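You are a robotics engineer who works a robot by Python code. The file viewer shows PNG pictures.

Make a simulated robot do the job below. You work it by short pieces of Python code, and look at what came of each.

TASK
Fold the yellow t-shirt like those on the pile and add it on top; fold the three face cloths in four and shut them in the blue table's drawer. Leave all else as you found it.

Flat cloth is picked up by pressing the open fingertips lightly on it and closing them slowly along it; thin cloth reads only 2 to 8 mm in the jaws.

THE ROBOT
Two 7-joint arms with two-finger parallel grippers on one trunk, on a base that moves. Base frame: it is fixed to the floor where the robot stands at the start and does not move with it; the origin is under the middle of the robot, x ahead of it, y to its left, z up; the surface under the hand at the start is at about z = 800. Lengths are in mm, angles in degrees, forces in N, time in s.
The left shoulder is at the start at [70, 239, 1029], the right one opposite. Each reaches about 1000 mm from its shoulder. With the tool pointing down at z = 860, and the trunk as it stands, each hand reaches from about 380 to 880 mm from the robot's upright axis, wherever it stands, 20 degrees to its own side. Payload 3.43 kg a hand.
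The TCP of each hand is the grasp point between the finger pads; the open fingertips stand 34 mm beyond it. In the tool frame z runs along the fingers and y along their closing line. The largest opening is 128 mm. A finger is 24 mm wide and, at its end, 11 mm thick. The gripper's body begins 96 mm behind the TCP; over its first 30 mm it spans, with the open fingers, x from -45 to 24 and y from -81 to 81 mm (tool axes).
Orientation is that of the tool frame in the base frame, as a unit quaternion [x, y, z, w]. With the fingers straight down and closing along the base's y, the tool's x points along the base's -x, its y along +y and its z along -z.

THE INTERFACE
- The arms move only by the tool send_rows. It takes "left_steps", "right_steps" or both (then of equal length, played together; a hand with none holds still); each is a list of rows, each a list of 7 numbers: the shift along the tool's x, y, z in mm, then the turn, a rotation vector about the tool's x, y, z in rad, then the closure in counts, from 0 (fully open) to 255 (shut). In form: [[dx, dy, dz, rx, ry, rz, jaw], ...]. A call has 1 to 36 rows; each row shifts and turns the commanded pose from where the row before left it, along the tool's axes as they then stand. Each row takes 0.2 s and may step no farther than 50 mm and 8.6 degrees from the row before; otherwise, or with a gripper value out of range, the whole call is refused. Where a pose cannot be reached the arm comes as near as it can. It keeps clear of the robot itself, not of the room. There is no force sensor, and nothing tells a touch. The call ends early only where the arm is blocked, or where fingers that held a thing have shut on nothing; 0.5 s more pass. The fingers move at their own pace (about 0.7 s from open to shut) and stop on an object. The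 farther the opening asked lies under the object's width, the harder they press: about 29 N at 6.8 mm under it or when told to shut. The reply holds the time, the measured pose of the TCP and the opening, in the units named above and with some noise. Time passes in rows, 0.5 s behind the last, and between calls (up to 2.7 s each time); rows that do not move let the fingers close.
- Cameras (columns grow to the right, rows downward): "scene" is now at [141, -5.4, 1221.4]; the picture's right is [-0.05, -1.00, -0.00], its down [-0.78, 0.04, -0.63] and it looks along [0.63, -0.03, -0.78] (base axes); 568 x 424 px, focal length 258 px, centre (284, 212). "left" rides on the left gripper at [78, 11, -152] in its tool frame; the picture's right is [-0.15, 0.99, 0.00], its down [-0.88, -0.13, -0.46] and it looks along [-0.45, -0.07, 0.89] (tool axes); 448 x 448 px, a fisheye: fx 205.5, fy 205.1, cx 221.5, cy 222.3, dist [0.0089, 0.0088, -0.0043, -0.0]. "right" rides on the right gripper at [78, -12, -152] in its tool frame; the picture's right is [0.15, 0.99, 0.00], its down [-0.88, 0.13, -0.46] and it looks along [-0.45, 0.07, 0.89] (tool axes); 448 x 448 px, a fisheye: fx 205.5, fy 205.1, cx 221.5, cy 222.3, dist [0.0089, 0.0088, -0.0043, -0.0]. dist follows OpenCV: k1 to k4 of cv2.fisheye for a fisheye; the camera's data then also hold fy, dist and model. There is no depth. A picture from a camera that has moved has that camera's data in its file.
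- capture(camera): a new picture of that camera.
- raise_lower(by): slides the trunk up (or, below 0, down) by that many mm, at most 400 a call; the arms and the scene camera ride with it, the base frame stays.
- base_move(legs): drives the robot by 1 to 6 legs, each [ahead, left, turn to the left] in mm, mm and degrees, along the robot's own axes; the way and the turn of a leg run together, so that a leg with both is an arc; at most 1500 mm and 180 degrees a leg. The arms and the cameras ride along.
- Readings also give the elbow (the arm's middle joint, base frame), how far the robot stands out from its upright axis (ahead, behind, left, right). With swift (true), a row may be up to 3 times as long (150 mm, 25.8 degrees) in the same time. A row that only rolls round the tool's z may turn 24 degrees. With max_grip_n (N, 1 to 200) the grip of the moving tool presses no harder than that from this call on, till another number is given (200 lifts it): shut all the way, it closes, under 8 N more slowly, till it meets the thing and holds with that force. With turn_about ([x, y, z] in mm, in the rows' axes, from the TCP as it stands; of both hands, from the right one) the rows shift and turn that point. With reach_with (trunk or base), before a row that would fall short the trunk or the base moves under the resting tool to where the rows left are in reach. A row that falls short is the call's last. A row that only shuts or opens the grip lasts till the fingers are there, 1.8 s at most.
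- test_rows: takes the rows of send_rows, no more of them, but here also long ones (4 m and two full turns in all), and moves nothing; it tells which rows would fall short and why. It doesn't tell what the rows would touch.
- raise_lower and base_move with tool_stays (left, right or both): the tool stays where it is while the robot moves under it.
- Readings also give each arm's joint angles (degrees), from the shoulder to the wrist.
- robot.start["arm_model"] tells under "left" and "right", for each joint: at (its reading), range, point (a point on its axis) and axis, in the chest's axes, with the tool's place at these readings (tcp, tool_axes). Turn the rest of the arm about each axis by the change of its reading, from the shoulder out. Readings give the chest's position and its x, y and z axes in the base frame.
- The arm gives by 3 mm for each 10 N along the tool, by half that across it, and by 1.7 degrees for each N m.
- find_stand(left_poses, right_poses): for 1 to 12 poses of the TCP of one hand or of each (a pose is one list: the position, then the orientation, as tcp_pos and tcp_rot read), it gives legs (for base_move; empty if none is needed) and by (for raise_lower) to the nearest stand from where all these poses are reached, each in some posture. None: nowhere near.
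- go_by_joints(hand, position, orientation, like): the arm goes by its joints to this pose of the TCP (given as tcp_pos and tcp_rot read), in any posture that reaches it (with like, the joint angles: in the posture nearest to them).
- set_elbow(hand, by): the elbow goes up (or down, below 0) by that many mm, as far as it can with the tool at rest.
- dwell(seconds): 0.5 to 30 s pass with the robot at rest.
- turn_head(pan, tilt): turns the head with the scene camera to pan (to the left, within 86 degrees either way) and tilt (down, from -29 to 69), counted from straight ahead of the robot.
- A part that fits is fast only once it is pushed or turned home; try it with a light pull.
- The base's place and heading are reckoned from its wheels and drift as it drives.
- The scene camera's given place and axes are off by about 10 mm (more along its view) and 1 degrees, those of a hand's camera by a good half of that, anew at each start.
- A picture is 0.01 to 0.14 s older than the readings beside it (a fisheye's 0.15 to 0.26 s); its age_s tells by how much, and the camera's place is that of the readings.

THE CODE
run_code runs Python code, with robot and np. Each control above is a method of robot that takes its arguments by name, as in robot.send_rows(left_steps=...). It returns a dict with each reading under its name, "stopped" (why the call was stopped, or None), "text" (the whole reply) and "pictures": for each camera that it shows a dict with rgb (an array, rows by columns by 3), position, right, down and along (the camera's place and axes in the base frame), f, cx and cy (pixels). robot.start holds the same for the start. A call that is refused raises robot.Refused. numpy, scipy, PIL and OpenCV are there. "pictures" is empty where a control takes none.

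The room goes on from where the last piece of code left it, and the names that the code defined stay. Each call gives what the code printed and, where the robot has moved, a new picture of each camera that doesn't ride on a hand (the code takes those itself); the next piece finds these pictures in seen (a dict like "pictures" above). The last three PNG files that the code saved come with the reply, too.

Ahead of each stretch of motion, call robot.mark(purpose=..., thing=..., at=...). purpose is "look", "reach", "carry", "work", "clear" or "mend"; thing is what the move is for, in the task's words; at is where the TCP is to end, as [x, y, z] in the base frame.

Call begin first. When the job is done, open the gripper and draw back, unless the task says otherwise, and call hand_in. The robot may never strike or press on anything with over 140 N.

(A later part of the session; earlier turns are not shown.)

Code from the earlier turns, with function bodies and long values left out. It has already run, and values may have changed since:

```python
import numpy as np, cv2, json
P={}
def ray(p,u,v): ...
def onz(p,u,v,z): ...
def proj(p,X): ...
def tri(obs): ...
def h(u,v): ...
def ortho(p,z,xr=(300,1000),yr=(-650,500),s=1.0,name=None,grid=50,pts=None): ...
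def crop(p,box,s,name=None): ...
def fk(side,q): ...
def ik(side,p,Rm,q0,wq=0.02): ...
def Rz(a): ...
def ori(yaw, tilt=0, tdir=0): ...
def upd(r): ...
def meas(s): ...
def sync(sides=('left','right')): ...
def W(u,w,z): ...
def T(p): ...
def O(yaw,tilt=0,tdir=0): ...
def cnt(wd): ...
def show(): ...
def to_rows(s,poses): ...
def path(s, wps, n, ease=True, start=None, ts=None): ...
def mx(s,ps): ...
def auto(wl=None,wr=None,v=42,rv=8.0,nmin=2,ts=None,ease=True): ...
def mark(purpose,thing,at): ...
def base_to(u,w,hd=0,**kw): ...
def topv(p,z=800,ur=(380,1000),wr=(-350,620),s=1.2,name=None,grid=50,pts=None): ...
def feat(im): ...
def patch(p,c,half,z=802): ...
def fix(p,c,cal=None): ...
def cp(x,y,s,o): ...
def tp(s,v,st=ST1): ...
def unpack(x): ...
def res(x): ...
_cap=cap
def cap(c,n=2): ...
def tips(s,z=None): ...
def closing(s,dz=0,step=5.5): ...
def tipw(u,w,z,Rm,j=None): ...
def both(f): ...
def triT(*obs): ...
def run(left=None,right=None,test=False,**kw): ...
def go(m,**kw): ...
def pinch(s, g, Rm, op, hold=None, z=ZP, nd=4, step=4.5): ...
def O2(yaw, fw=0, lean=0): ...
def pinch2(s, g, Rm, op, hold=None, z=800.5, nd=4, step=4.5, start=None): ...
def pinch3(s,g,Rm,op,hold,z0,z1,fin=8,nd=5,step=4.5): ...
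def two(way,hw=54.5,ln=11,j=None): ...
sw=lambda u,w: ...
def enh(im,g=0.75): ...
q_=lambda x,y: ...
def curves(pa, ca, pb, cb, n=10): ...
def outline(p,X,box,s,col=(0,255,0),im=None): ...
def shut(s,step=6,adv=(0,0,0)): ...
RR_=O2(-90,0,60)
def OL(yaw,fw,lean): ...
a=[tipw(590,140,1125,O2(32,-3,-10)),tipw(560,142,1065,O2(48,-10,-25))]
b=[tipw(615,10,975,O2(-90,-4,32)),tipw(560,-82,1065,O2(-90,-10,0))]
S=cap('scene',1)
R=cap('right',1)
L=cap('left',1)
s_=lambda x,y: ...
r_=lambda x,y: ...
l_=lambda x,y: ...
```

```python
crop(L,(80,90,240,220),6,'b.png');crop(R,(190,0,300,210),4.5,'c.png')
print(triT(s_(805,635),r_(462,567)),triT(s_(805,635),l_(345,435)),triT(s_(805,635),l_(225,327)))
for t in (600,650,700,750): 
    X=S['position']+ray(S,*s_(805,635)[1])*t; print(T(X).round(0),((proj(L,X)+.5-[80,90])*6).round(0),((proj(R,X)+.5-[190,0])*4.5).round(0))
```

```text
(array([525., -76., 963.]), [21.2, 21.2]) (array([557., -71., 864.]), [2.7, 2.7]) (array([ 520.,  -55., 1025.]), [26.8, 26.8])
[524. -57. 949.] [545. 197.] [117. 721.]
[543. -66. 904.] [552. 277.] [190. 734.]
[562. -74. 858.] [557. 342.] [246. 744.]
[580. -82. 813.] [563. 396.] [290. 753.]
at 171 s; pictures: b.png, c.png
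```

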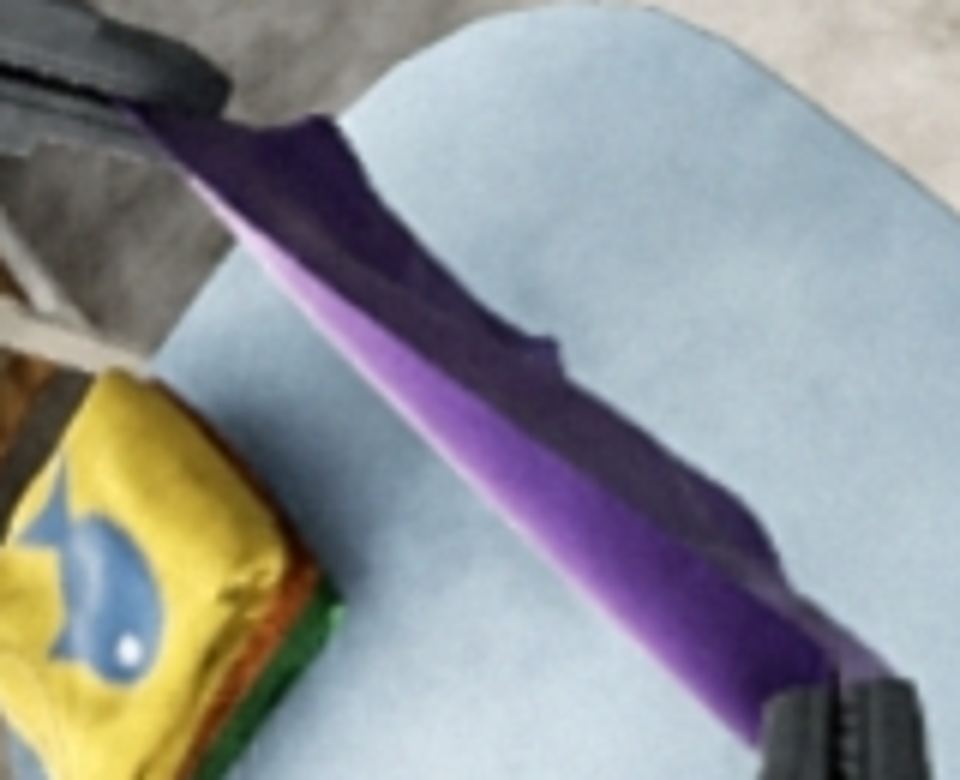

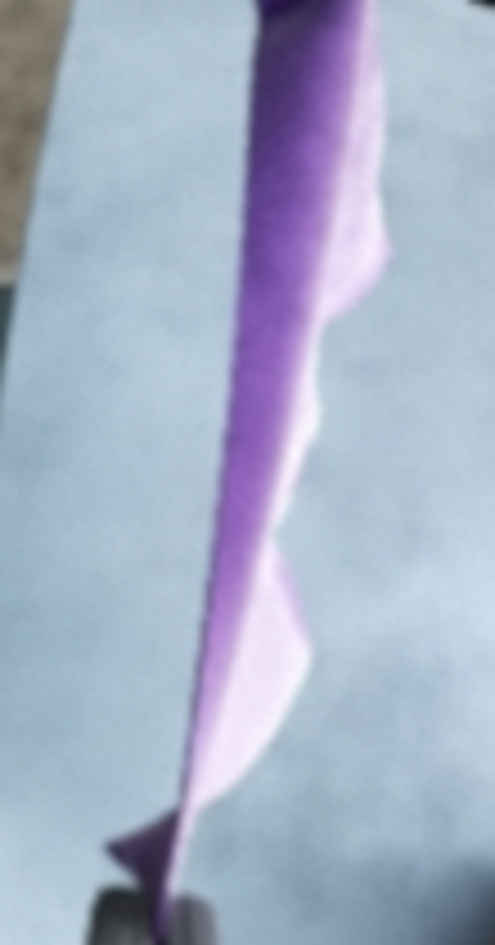

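```python
mark('work','purple face cloth',W(560,150,850))
way=[(535,1030,-12),(548,1002,-14),(600,968,-16),(660,922,-16),(692,900,-12)]
a=[tipw(u,141,z,O2(48,f,-25)) for u,z,f in way]; b=[tipw(u,-81,z+2,O2(-90,f,0)) for u,z,f in way]
go(auto(a,b,v=22)); show()
S=cap('scene',3);R=cap('right',1);L=cap('left',1)
topv(S,802,(450,800),(-160,220),2.8,'a.png');topv(R,802,(450,800),(-160,220),2.8,'b.png');topv(L,802,(450,800),(-160,220),2.8,'c.png');
```

```text
left uwz [697.9 155.5 930. ] cmd [698.4 155.4 930.1] w 1.8 q [72, 40, -89, 102, 97, -66, 107]
right uwz [699.3 -79.1 934.9] cmd [699.1 -81.  935.3] w 1.9 q [76, 31, -90, 101, -92, 89, -20]
t 174.1 base [157.  47.] -21.6 chest z 1299.3
at 174 s; pictures: scene, a.png, b.png, c.png
```

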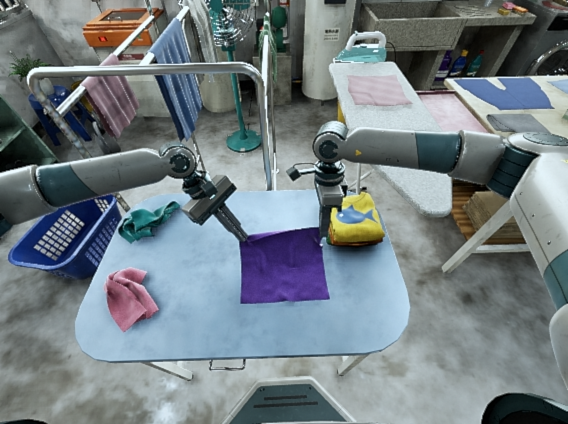

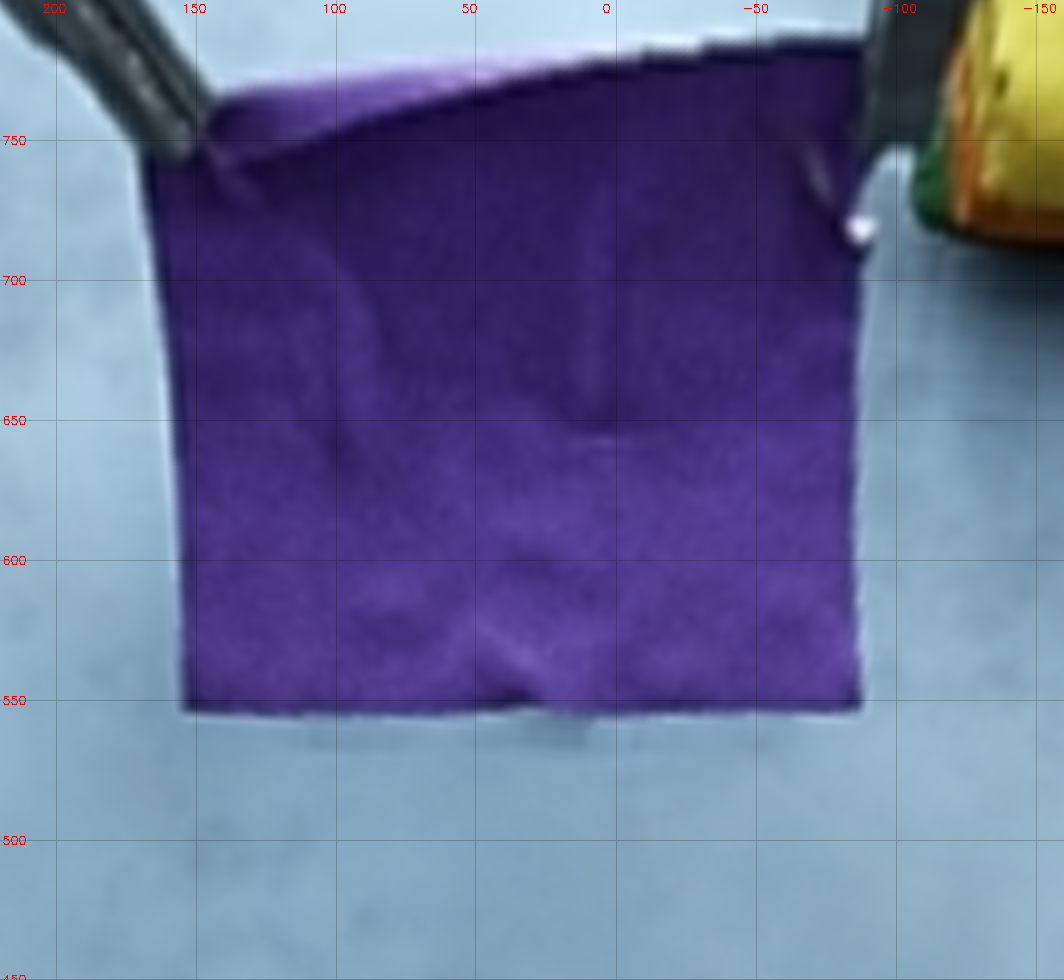

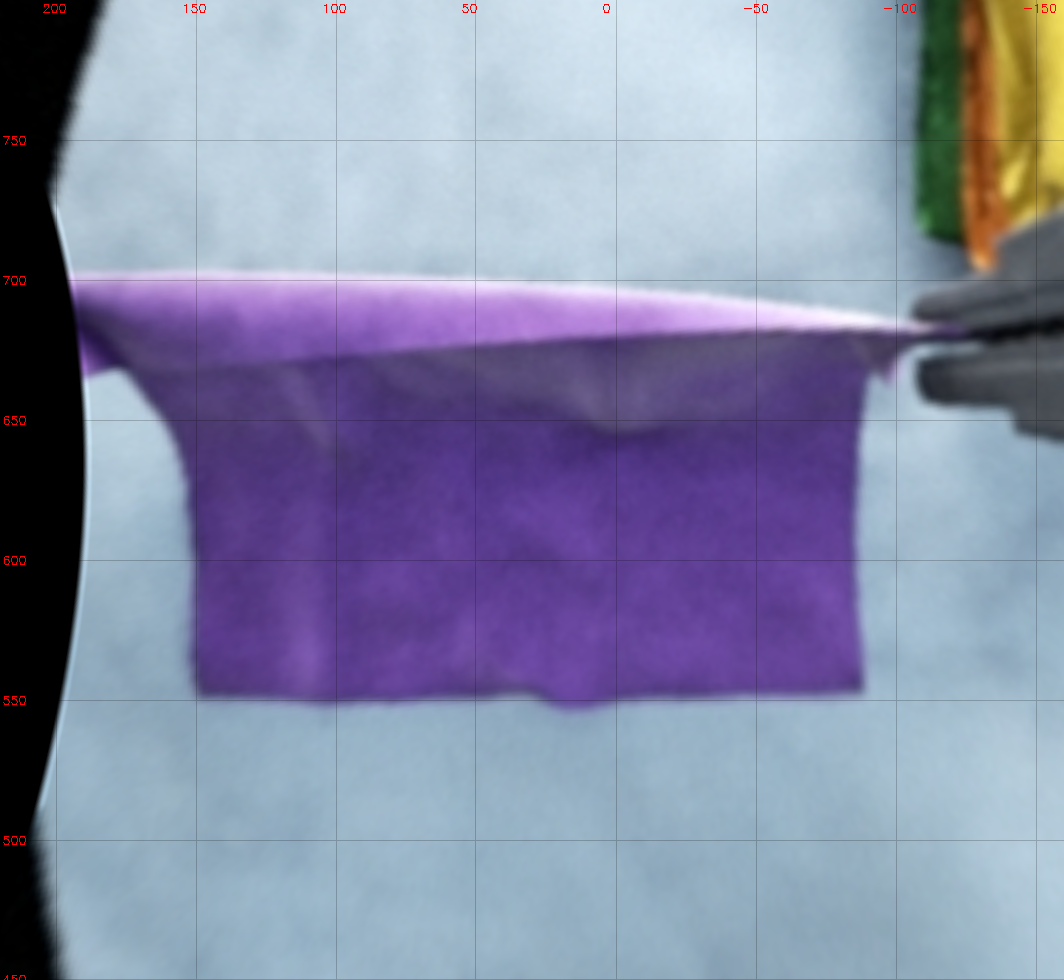

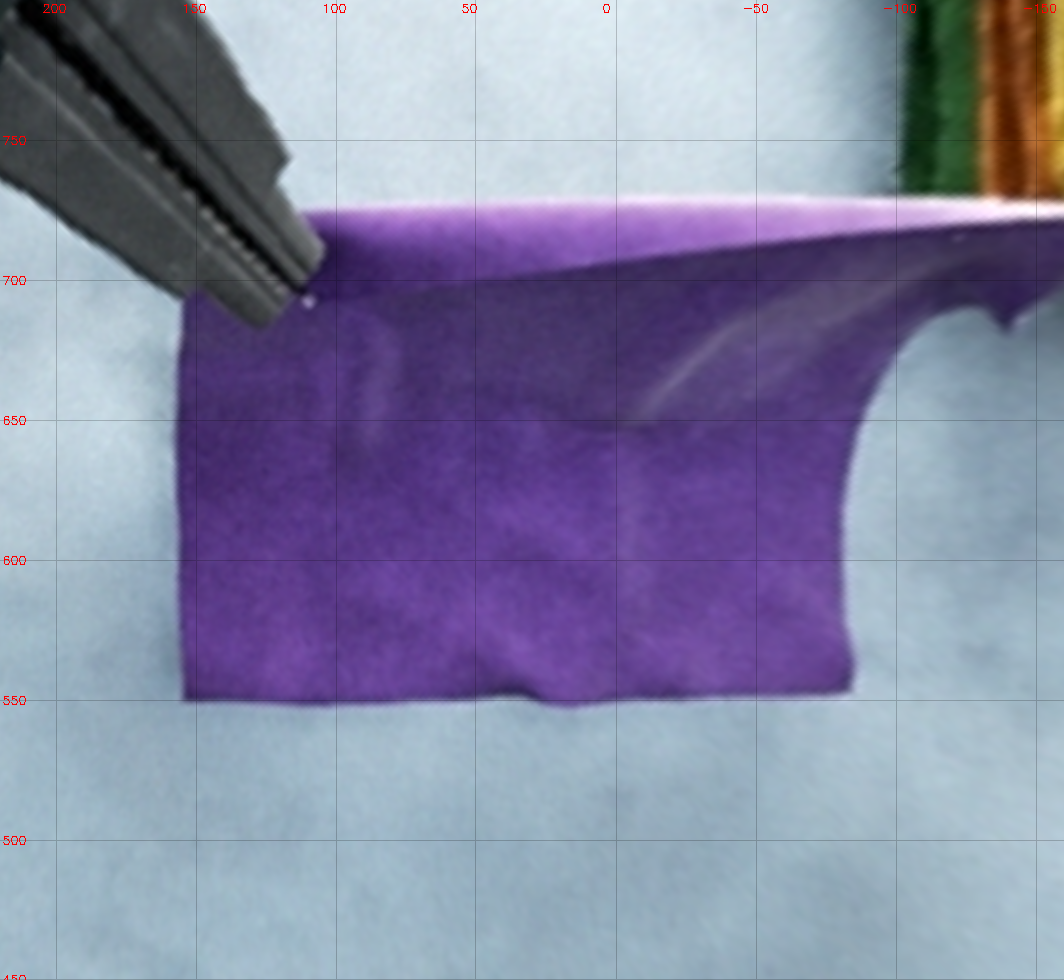

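```python
a=[tipw(660,141,902,O2(56,-4,-32)),tipw(608,141,879,O2(66,6,-42)),tipw(572,142,845,O2(72,12,-47)),tipw(556,143,818,O2(74,15,-48))]
b=[tipw(662,-80,904,O2(-90,0,0)),tipw(612,-79,880,O2(-90,14,0)),tipw(578,-78,845,O2(-90,26,0)),tipw(564,-77,815,O2(-90,34,0))]
go(auto(a,b,v=20,rv=6,ts=[1,2.4,3.7,4.6])); show()
S=cap('scene',3);R=cap('right',1);L=cap('left',1)
topv(S,805,(480,720),(-130,200),3.2,'a.png');topv(R,805,(480,720),(-130,200),3.2,'b.png');crop(L,(80,40,380,300),3.5,'c.png');
```

```text
left uwz [549.5 168.4 839.7] cmd [550.1 168.3 840. ] w 1.8 q [40, 59, -87, 125, 54, -24, 133]
right uwz [545.4 -75.4 843.2] cmd [545.  -77.  843.2] w 1.9 q [76, 17, -139, 140, -164, 97, 51]
t 178.8 base [157.  47.] -21.6 chest z 1298.2
at 179 s; pictures: scene, a.png, b.png, c.png
```

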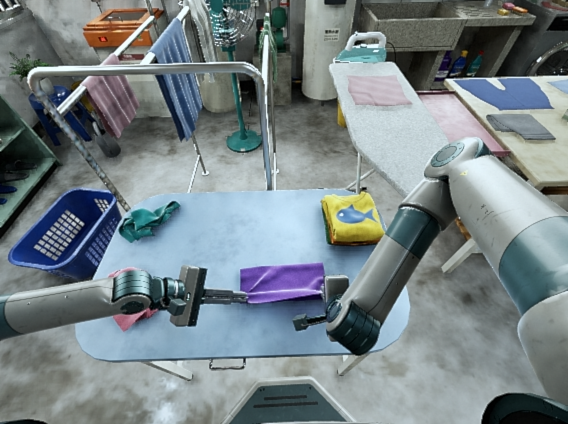

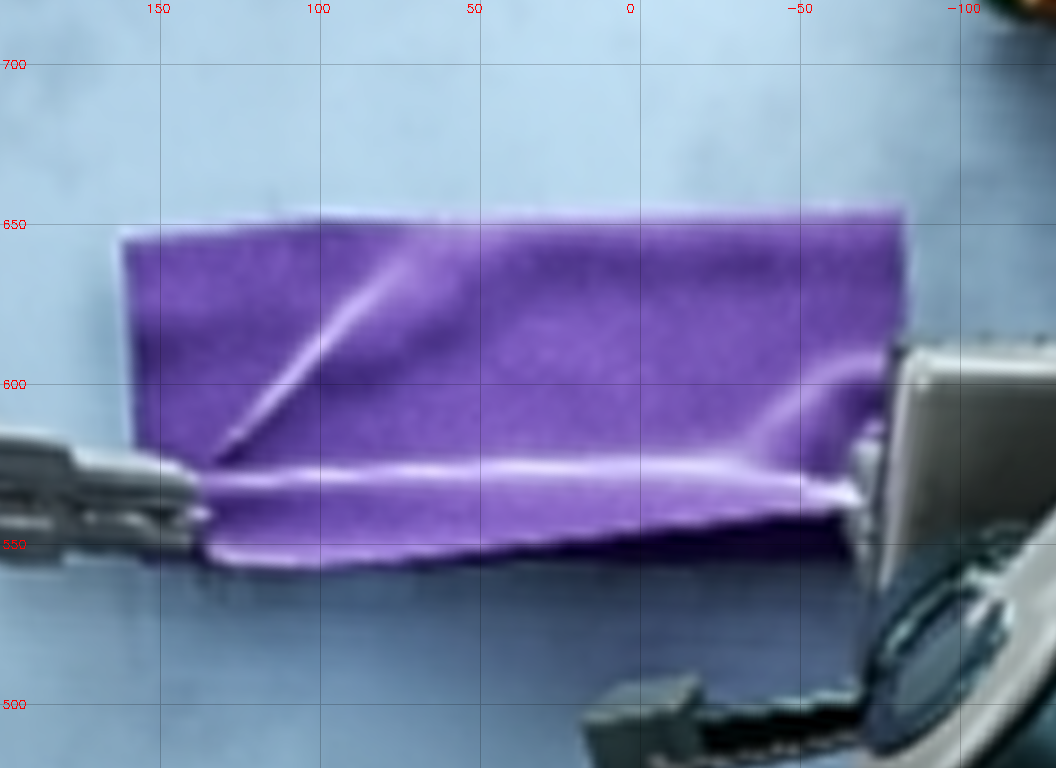

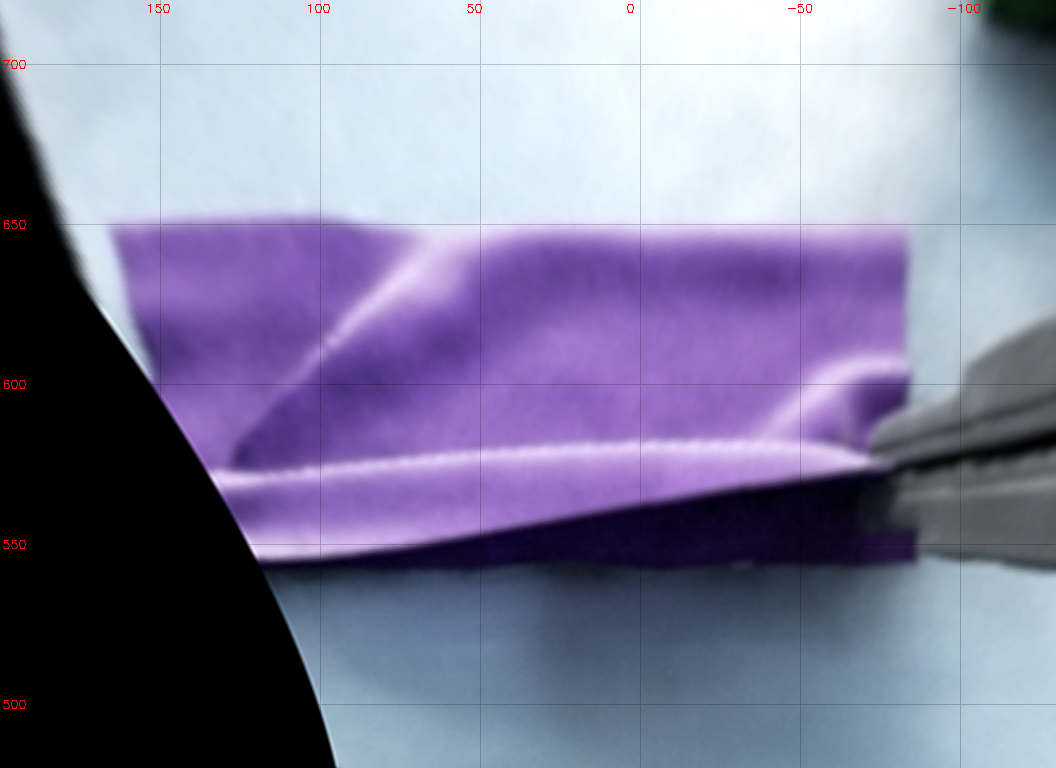

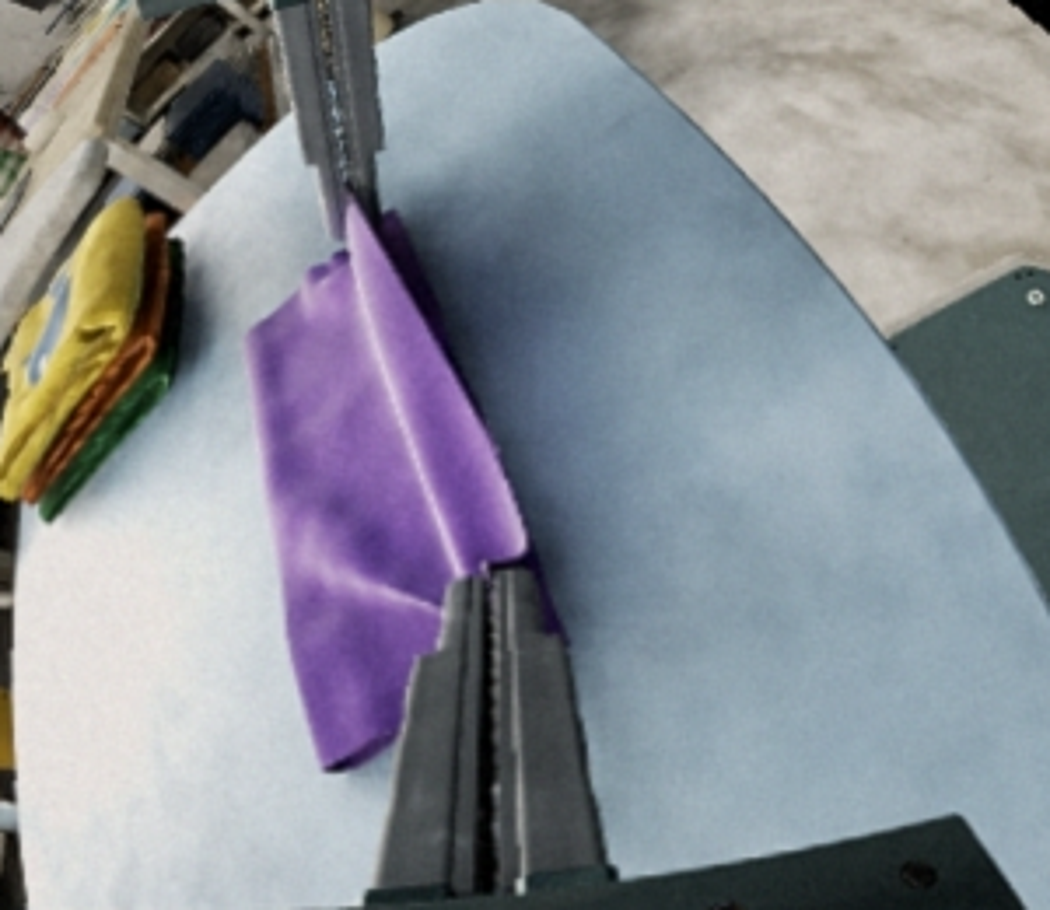

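```python
mark('clear','purple face cloth',W(580,300,990))
a=[tipw(561,144,819,O2(74,15,-48),cnt(16)),tipw(556,165,836,O2(72,14,-47),cnt(24)),tipw(565,220,900,O2(45,6,-30),cnt(34)),tipw(580,290,960,O2(-10,0,-8),cnt(40))]
b=[tipw(569,-78,817,O2(-90,30,0),cnt(16)),tipw(560,-86,842,O2(-90,24,0),cnt(24)),tipw(565,-110,900,O2(-90,8,0),cnt(34)),tipw(590,-130,960,O2(-90,0,4),cnt(40))]
ts=np.cumsum([2,2,5,8.])
go(dict(left=path('left',a,17,ts=ts,ease=False),right=path('right',b,17,ts=ts,ease=False))); show()
S=cap('scene',3);R=cap('right',1);L=cap('left',3)
topv(S,805,(480,720),(-130,200),3.2,'a.png');topv(R,805,(480,720),(-130,200),3.2,'b.png');enh(crop(L,(240,90,420,290),5)).save('c.png');
```

```text
left uwz [580.  293.9 993.2] cmd [580.  294.7 993.7] w 40.2 q [83, 61, -95, 136, 81, -77, 66]
right uwz [ 589.9 -131.9  994. ] cmd [ 590.  -132.4  993.9] w 39.0 q [100, 44, -116, 134, -98, 68, 0]
t 182.7 base [157.  47.] -21.6 chest z 1298.3
at 183 s; pictures: scene, a.png, b.png, c.png
```

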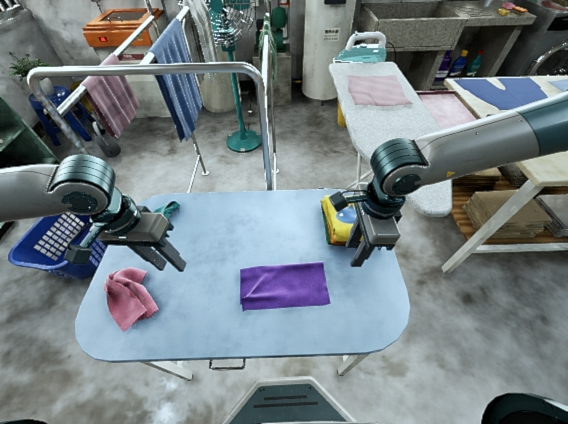

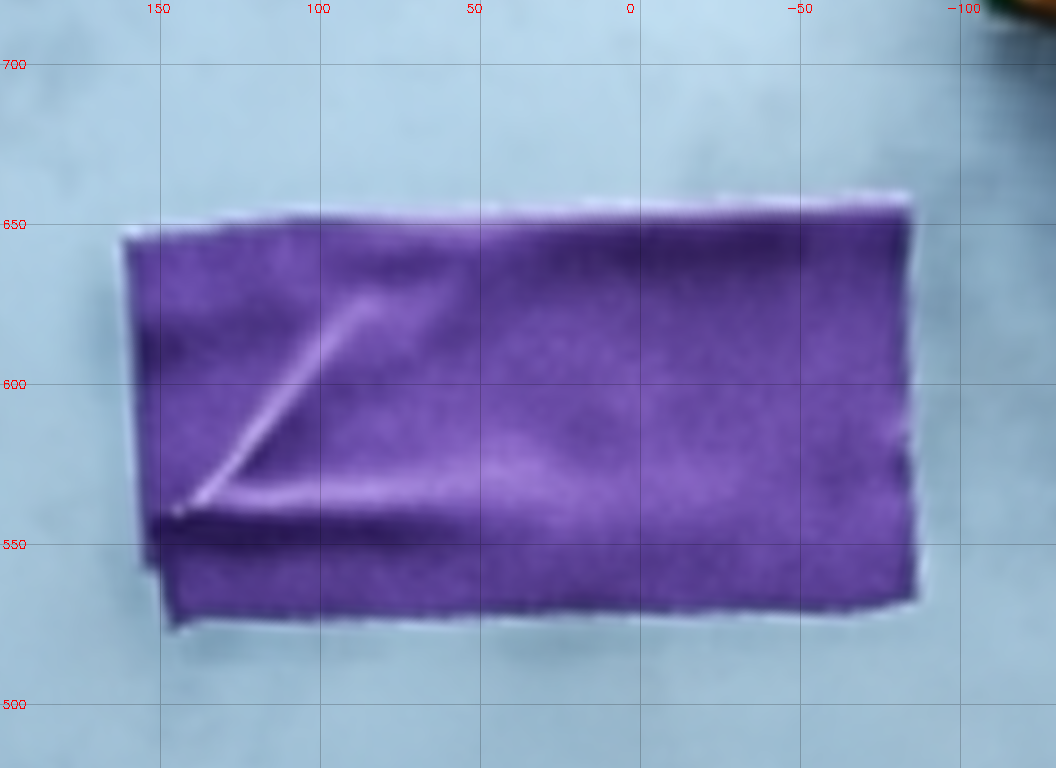

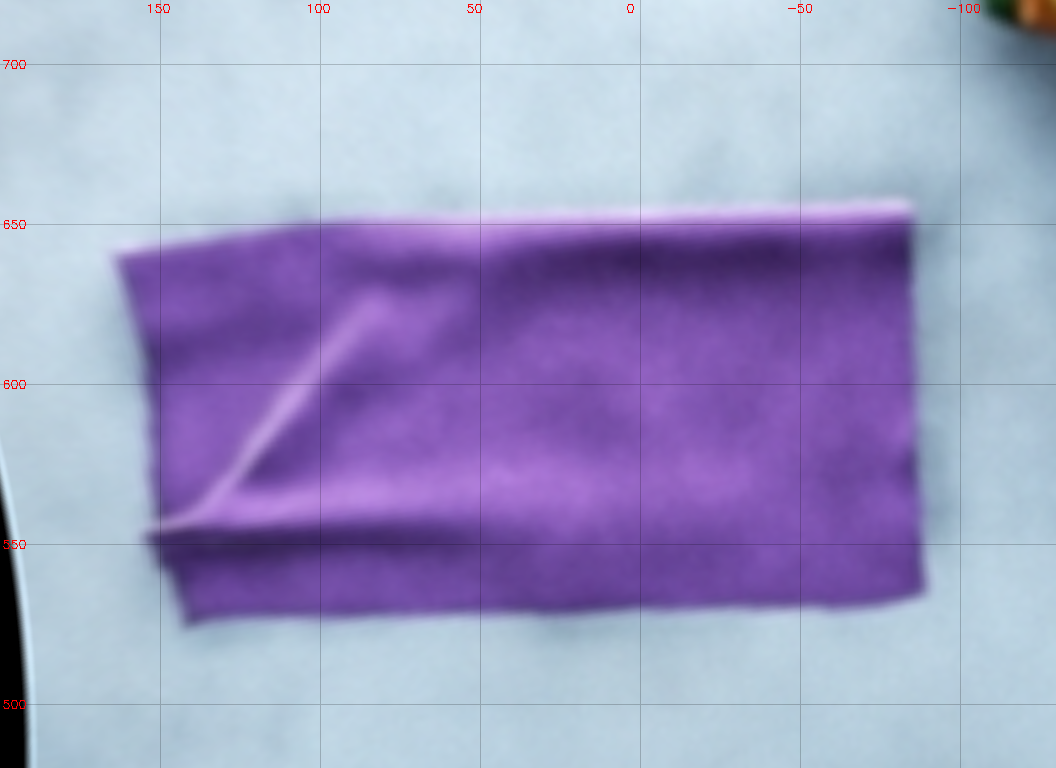

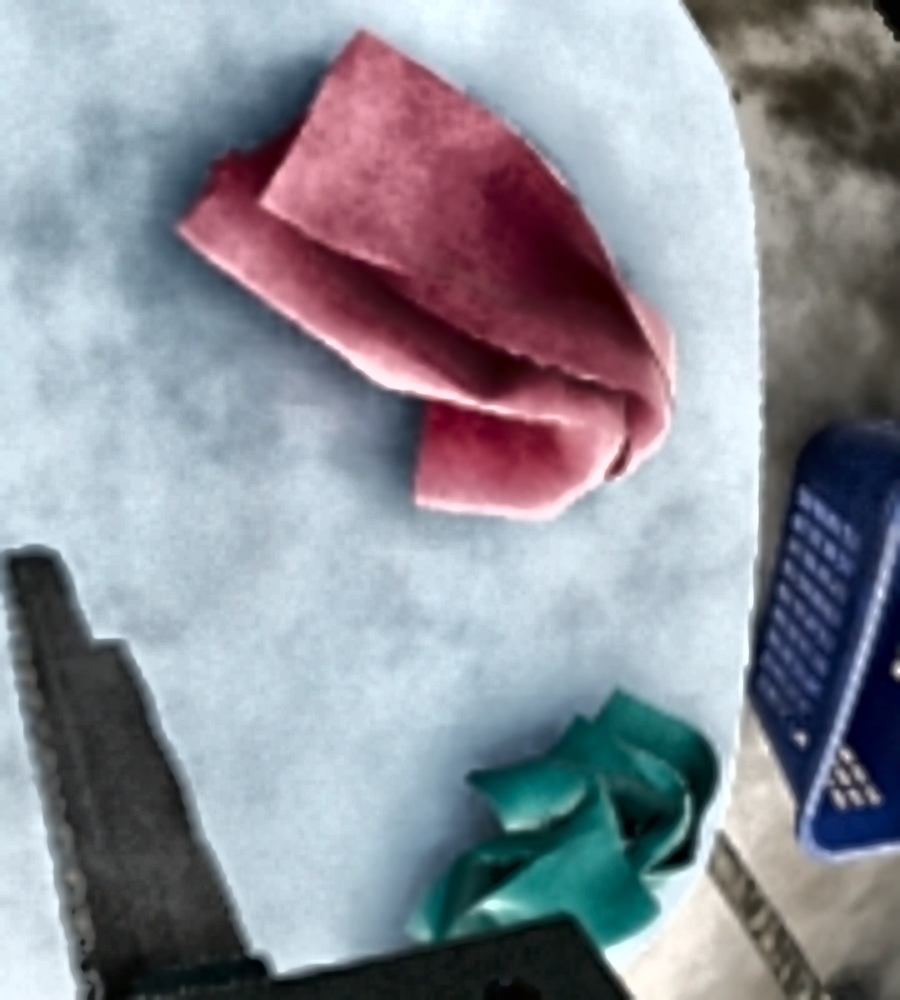

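```python
mark('reach','pink face cloth',W(540,395,860))
base_to(150,290); show()
S=cap('scene',6);R=cap('right',3);L=cap('left',3)
enh(crop(S,(165,250,265,345),10)).save('a.png');crop(R,(0,0,448,448),2.2,'b.png');enh(crop(L,(60,60,260,260),5)).save('c.png');
```

```text
left uwz [573.9 537.  993.1] cmd [573.9 537.  993.1] w 40.2 q [83, 60, -95, 136, 81, -77, 66]
right uwz [582.9 110.8 993.9] cmd [582.9 110.8 993.9] w 39.0 q [100, 44, -116, 134, -98, 68, 0]
t 185.4 base [153. 292.] -22.1 chest z 1298.3
at 185 s; pictures: scene, a.png, b.png, c.png
```

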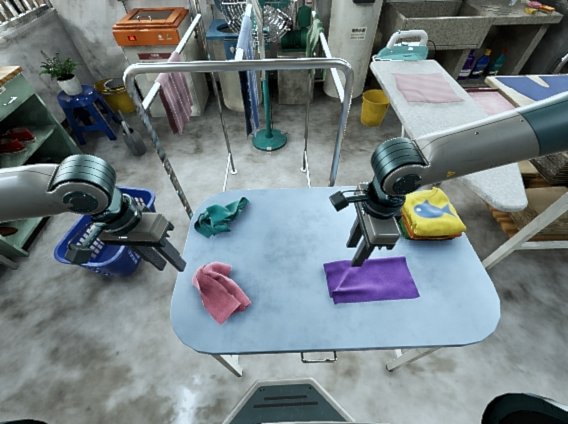

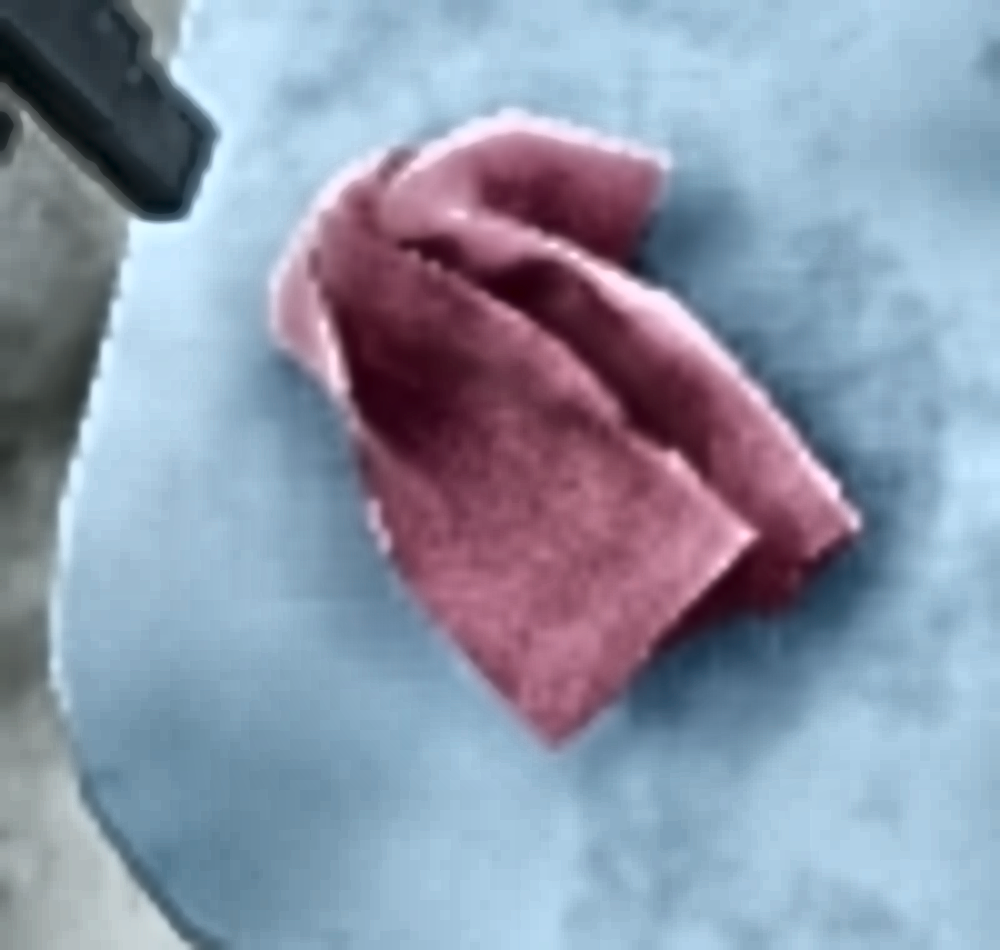

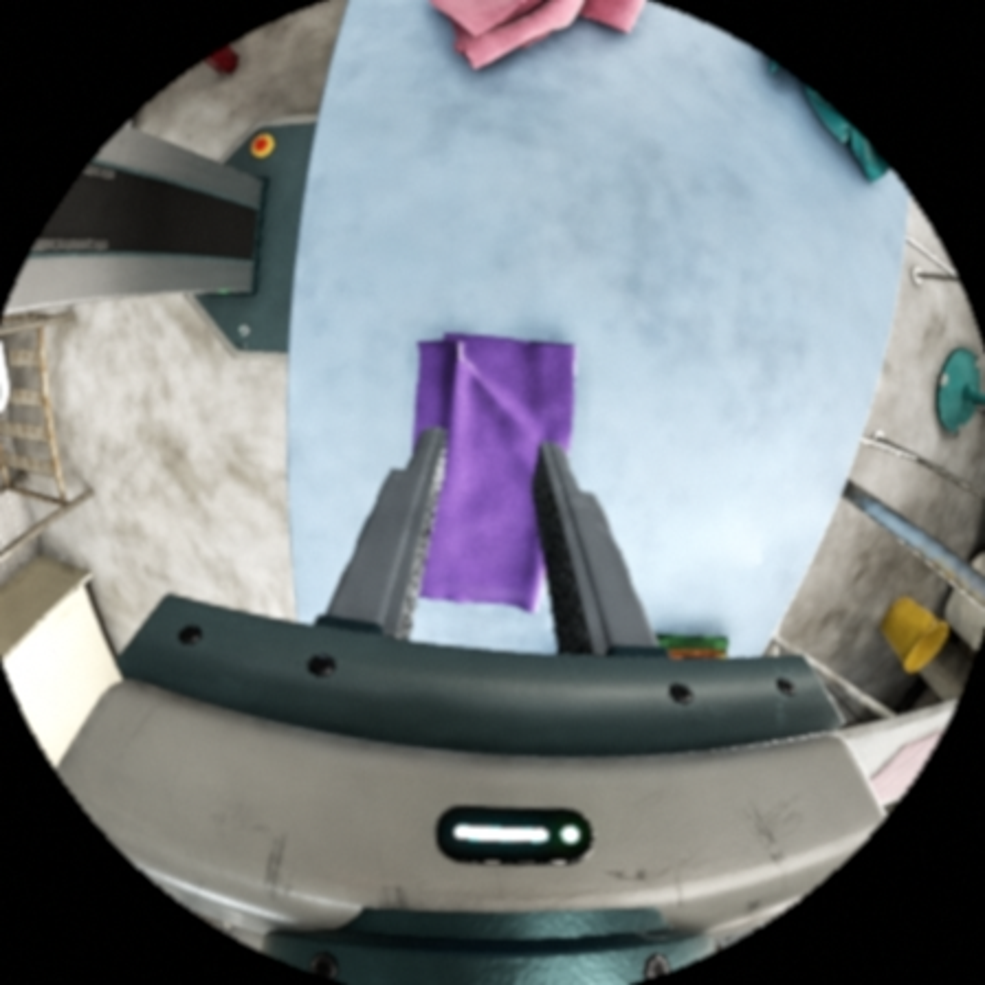

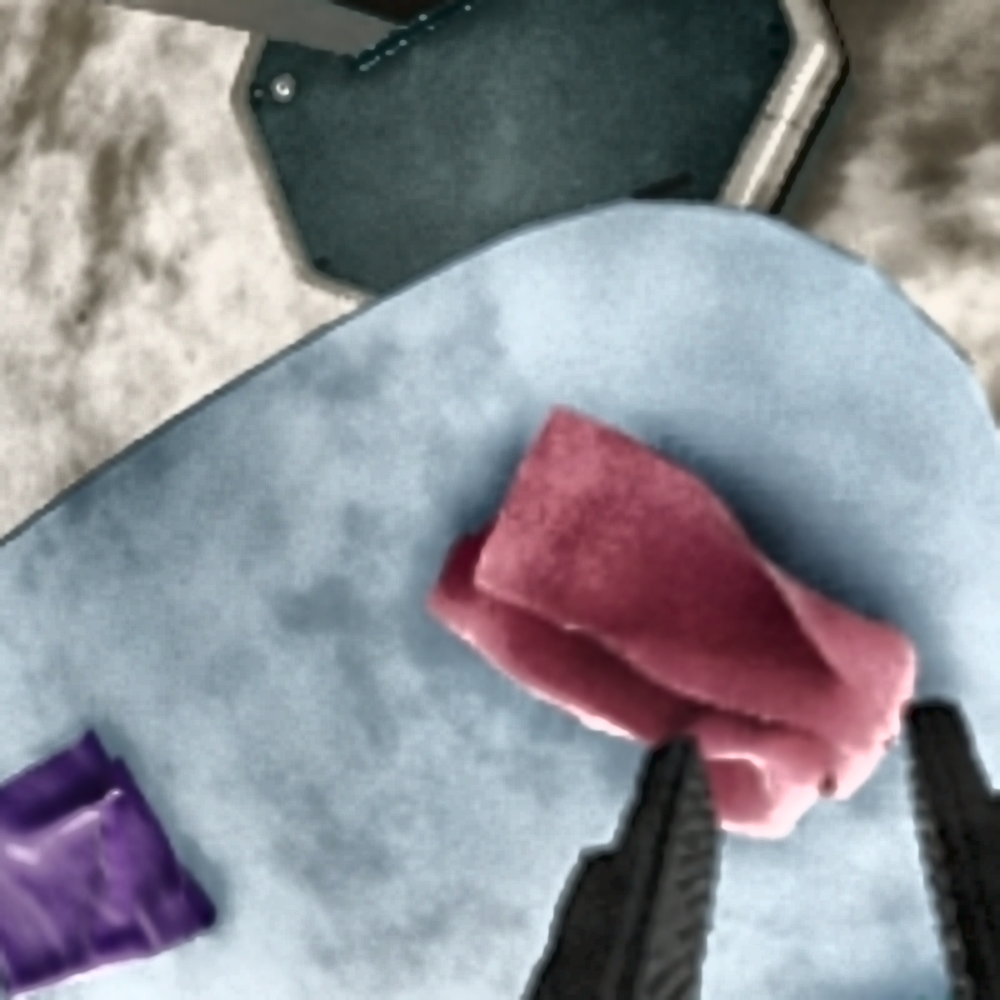

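```python
s_=lambda x,y:(S,cp(x,y,10,(165,250))); l_=lambda x,y:(L,cp(x,y,5,(60,60))); r_=lambda x,y:(R,cp(x,y,2.2,(0,0)))
K1=triT(s_(757,535),l_(476,583));K2=triT(s_(555,748),l_(558,406));print('K1',K1,'K2',K2,'P2',triT(s_(862,525),l_(428,603),r_(476,70)),'K3',triT(s_(668,160),r_(630,32)))
print('K1 side');curves(S,[s_(*q)[1] for q in[(757,535),(680,458),(620,415),(540,325),(400,243)]],L,[l_(*q)[1] for q in[(476,583),(570,627),(680,690),(740,712),(820,735)]],7)
print('K2 side');curves(S,[s_(*q)[1] for q in[(555,748),(400,570),(350,410),(315,270)]],L,[l_(*q)[1] for q in[(558,406),(700,478),(780,575),(835,675)]],7)
crop(R,(185,0,305,45),9,'a.png');enh(crop(fix(P['left'],'left'),(200,180,310,300),8)).save('b.png');enh(crop(fix(P['scene'],'scene'),(165,115,225,180),14)).save('c.png')
```

```text
K1 (array([536., 396., 811.]), [0.2, 0.2]) K2 (array([488., 447., 798.]), [0.1, 0.1]) P2 (array([538., 368., 803.]), [2.4, 1.0, 1.7]) K3 (array([648., 429., 809.]), [0.4, 0.4])
K1 side
0.0 0.01 [536. 396. 810.] [0.1, 0.1]
0.17 0.16 [552. 412. 810.] [0.1, 0.1]
0.33 0.29 [564. 428. 816.] [0.1, 0.1]
0.5 0.45 [578. 443. 820.] [0.1, 0.1]
0.67 0.61 [593. 459. 824.] [0.1, 0.1]
0.83 0.76 [603. 477. 831.] [0.1, 0.1]
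1.0 0.92 [614. 496. 835.] [0.0, 0.0]
K2 side
0.0 0.0 [488. 447. 798.] [0.1, 0.1]
0.17 0.17 [506. 464. 800.] [0.1, 0.1]
0.33 0.34 [523. 481. 803.] [0.1, 0.1]
0.5 0.5 [541. 494. 811.] [0.1, 0.1]
0.67 0.69 [564. 504. 816.] [0.2, 0.2]
0.83 0.87 [584. 510. 827.] [0.1, 0.1]
1.0 1.0 [601. 516. 841.] [2.9, 2.9]
at 185 s; pictures: a.png, b.png, c.png
```

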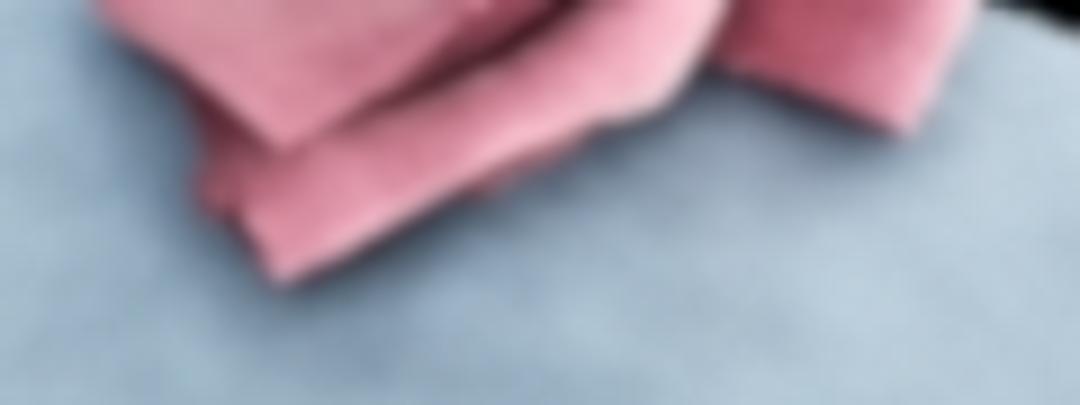

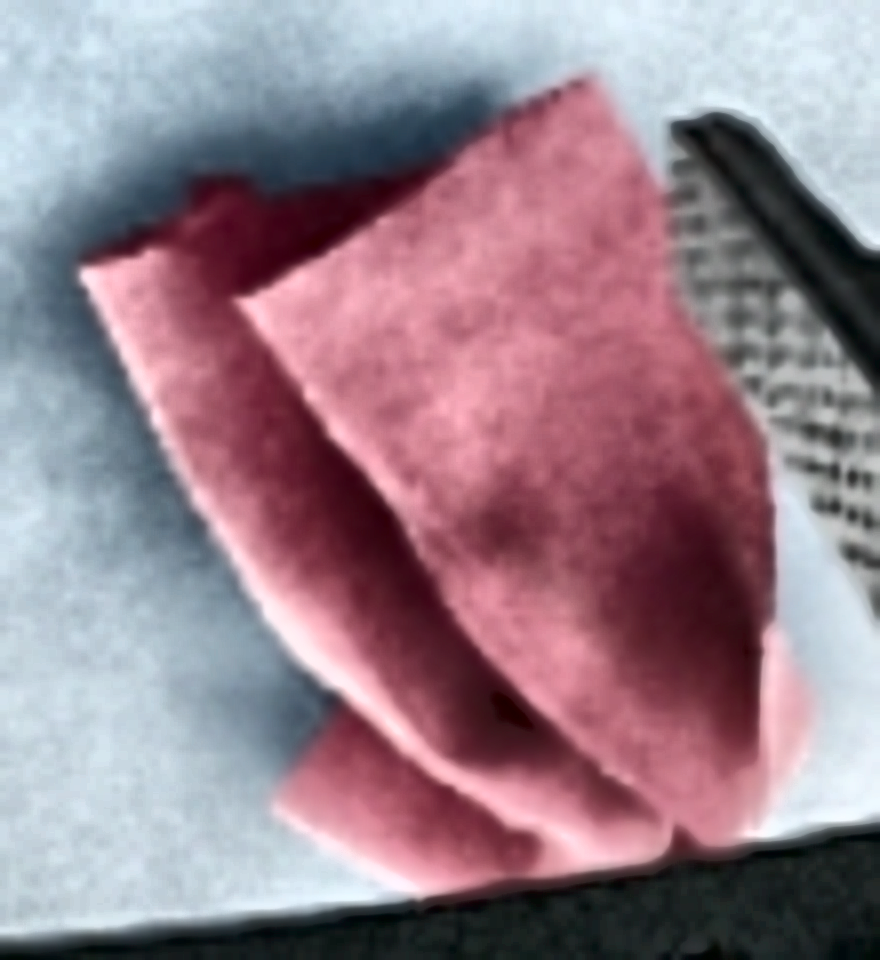

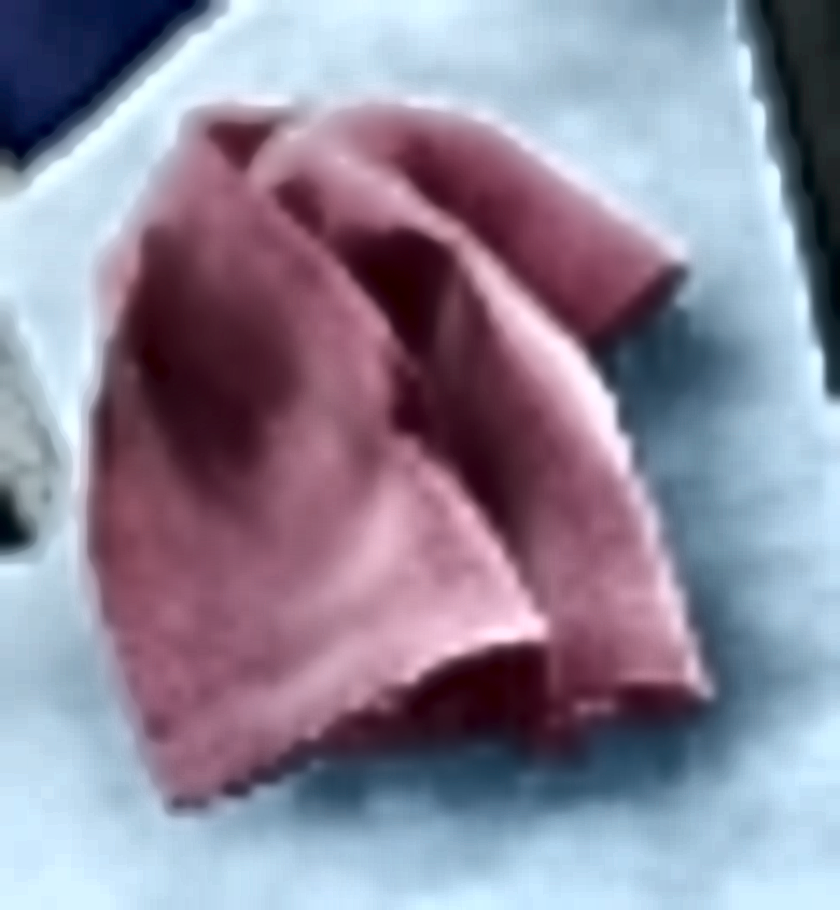

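```python
hd=55; dv=np.array([np.cos(np.radians(hd)),np.sin(np.radians(hd))])
RR_=O(-90+hd,45,hd)
g=np.array([527,405])
b=[tipw(560,240,915,O(-70,20,hd),cnt(30)),tipw(*(g-dv*32),842,RR_,cnt(26))]
a=[tipw(600,560,965,O(-40,0),cnt(40)),tipw(620,590,975,O2(-90,0,-20),cnt(44))]
mark('reach','pink face cloth',tipw(*(g+dv*14),815,RR_)[0])
go(auto(a,b)); show()
S=cap('scene',3);R=cap('right',4);L=cap('left',3)
enh(crop(R,(150,100,310,260),6.5)).save('b.png');enh(crop(L,(100,100,300,300),5)).save('c.png');
```

```text
right hand would fall short: row 11, 12, 13 (row 11: joint 5 at its end (1 is at the shoulder); short by 10.0 mm and 3.0 degrees; another posture of the arm reaches the last pose; with reach_with the robot looks for a place from which the rows are in reach)
Traceback (most recent call last):
  File "code66", line 8, in <module>
    go(auto(a,b)); show()
    ~~^^^^^^^^^^^
  File "code18", line 24, in go
    if not run(**m,test=True): raise RuntimeError('not in reach')
                               ^^^^^^^^^^^^^^^^^^^^^^^^^^^^^^^^^^
RuntimeError: not in reach
at 185 s; pictures: scene
```

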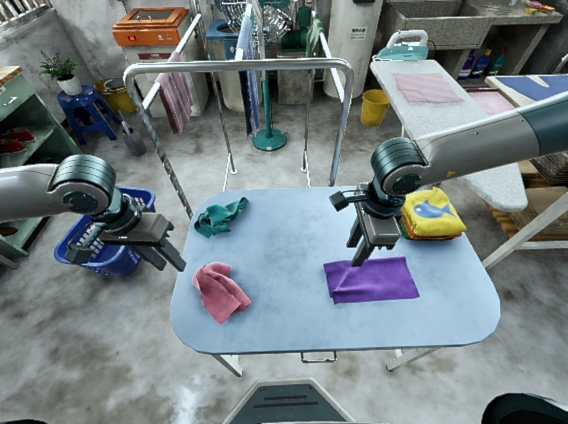

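```python
for hd,tl in[(55,35),(65,45),(65,38),(75,45),(75,38)]:
    dv=np.array([np.cos(np.radians(hd)),np.sin(np.radians(hd))]); RR_=O(-90+hd,tl,hd)
    b=[tipw(560,240,915,O(-70,20,hd),cnt(30)),tipw(*(g-dv*32),842,RR_,cnt(26)),tipw(*(g-dv*10),815,RR_),tipw(*(g+dv*14),815,RR_)]
    r=robot.test_rows(right_steps=to_rows('right',auto(None,b)['right'])); print(hd,tl,r['text'][:150])
```

```text
55 35 right hand would fall short: row 10 (row 10: joint 5 at its end (1 is at the shoulder); short by 4.0 mm and 0.0 degrees; another posture of the arm re
65 45 every row is in reach
65 38 every row is in reach
75 45 every row is in reach
75 38 every row is in reach
at 185 s; pictures: scene
```

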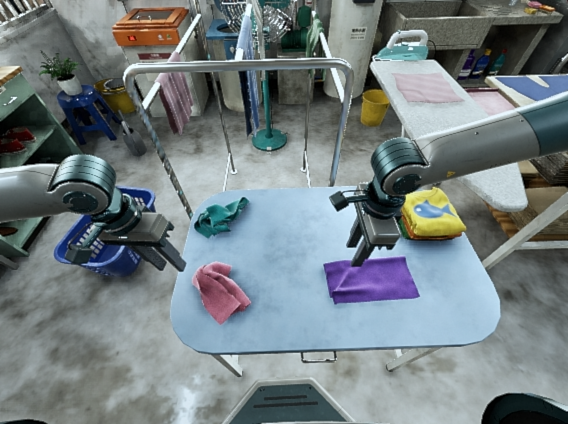

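```python
hd=66; dv=np.array([np.cos(np.radians(hd)),np.sin(np.radians(hd))]); RR_=O(-90+hd,45,hd)
b=[tipw(560,240,915,O(-70,20,hd),cnt(30)),tipw(*(g-dv*32),842,RR_,cnt(26))]
go(auto(a,b)); show()
S=cap('scene',3);R=cap('right',4);L=cap('left',3)
enh(crop(R,(150,100,310,260),6.5)).save('b.png');enh(crop(L,(120,120,320,320),5)).save('c.png');
```

```text
left uwz [ 619.6  602.6 1007.3] cmd [ 620.   601.6 1006.9] w 43.0 q [83, 72, -94, 123, 96, -67, -41]
right uwz [503.8 354.  865.8] cmd [504.2 353.8 866. ] w 27.0 q [34, 30, -84, 134, -164, 65, -60]
t 188.7 base [153. 292.] -22.1 chest z 1298.2
at 189 s; pictures: scene, b.png, c.png
```

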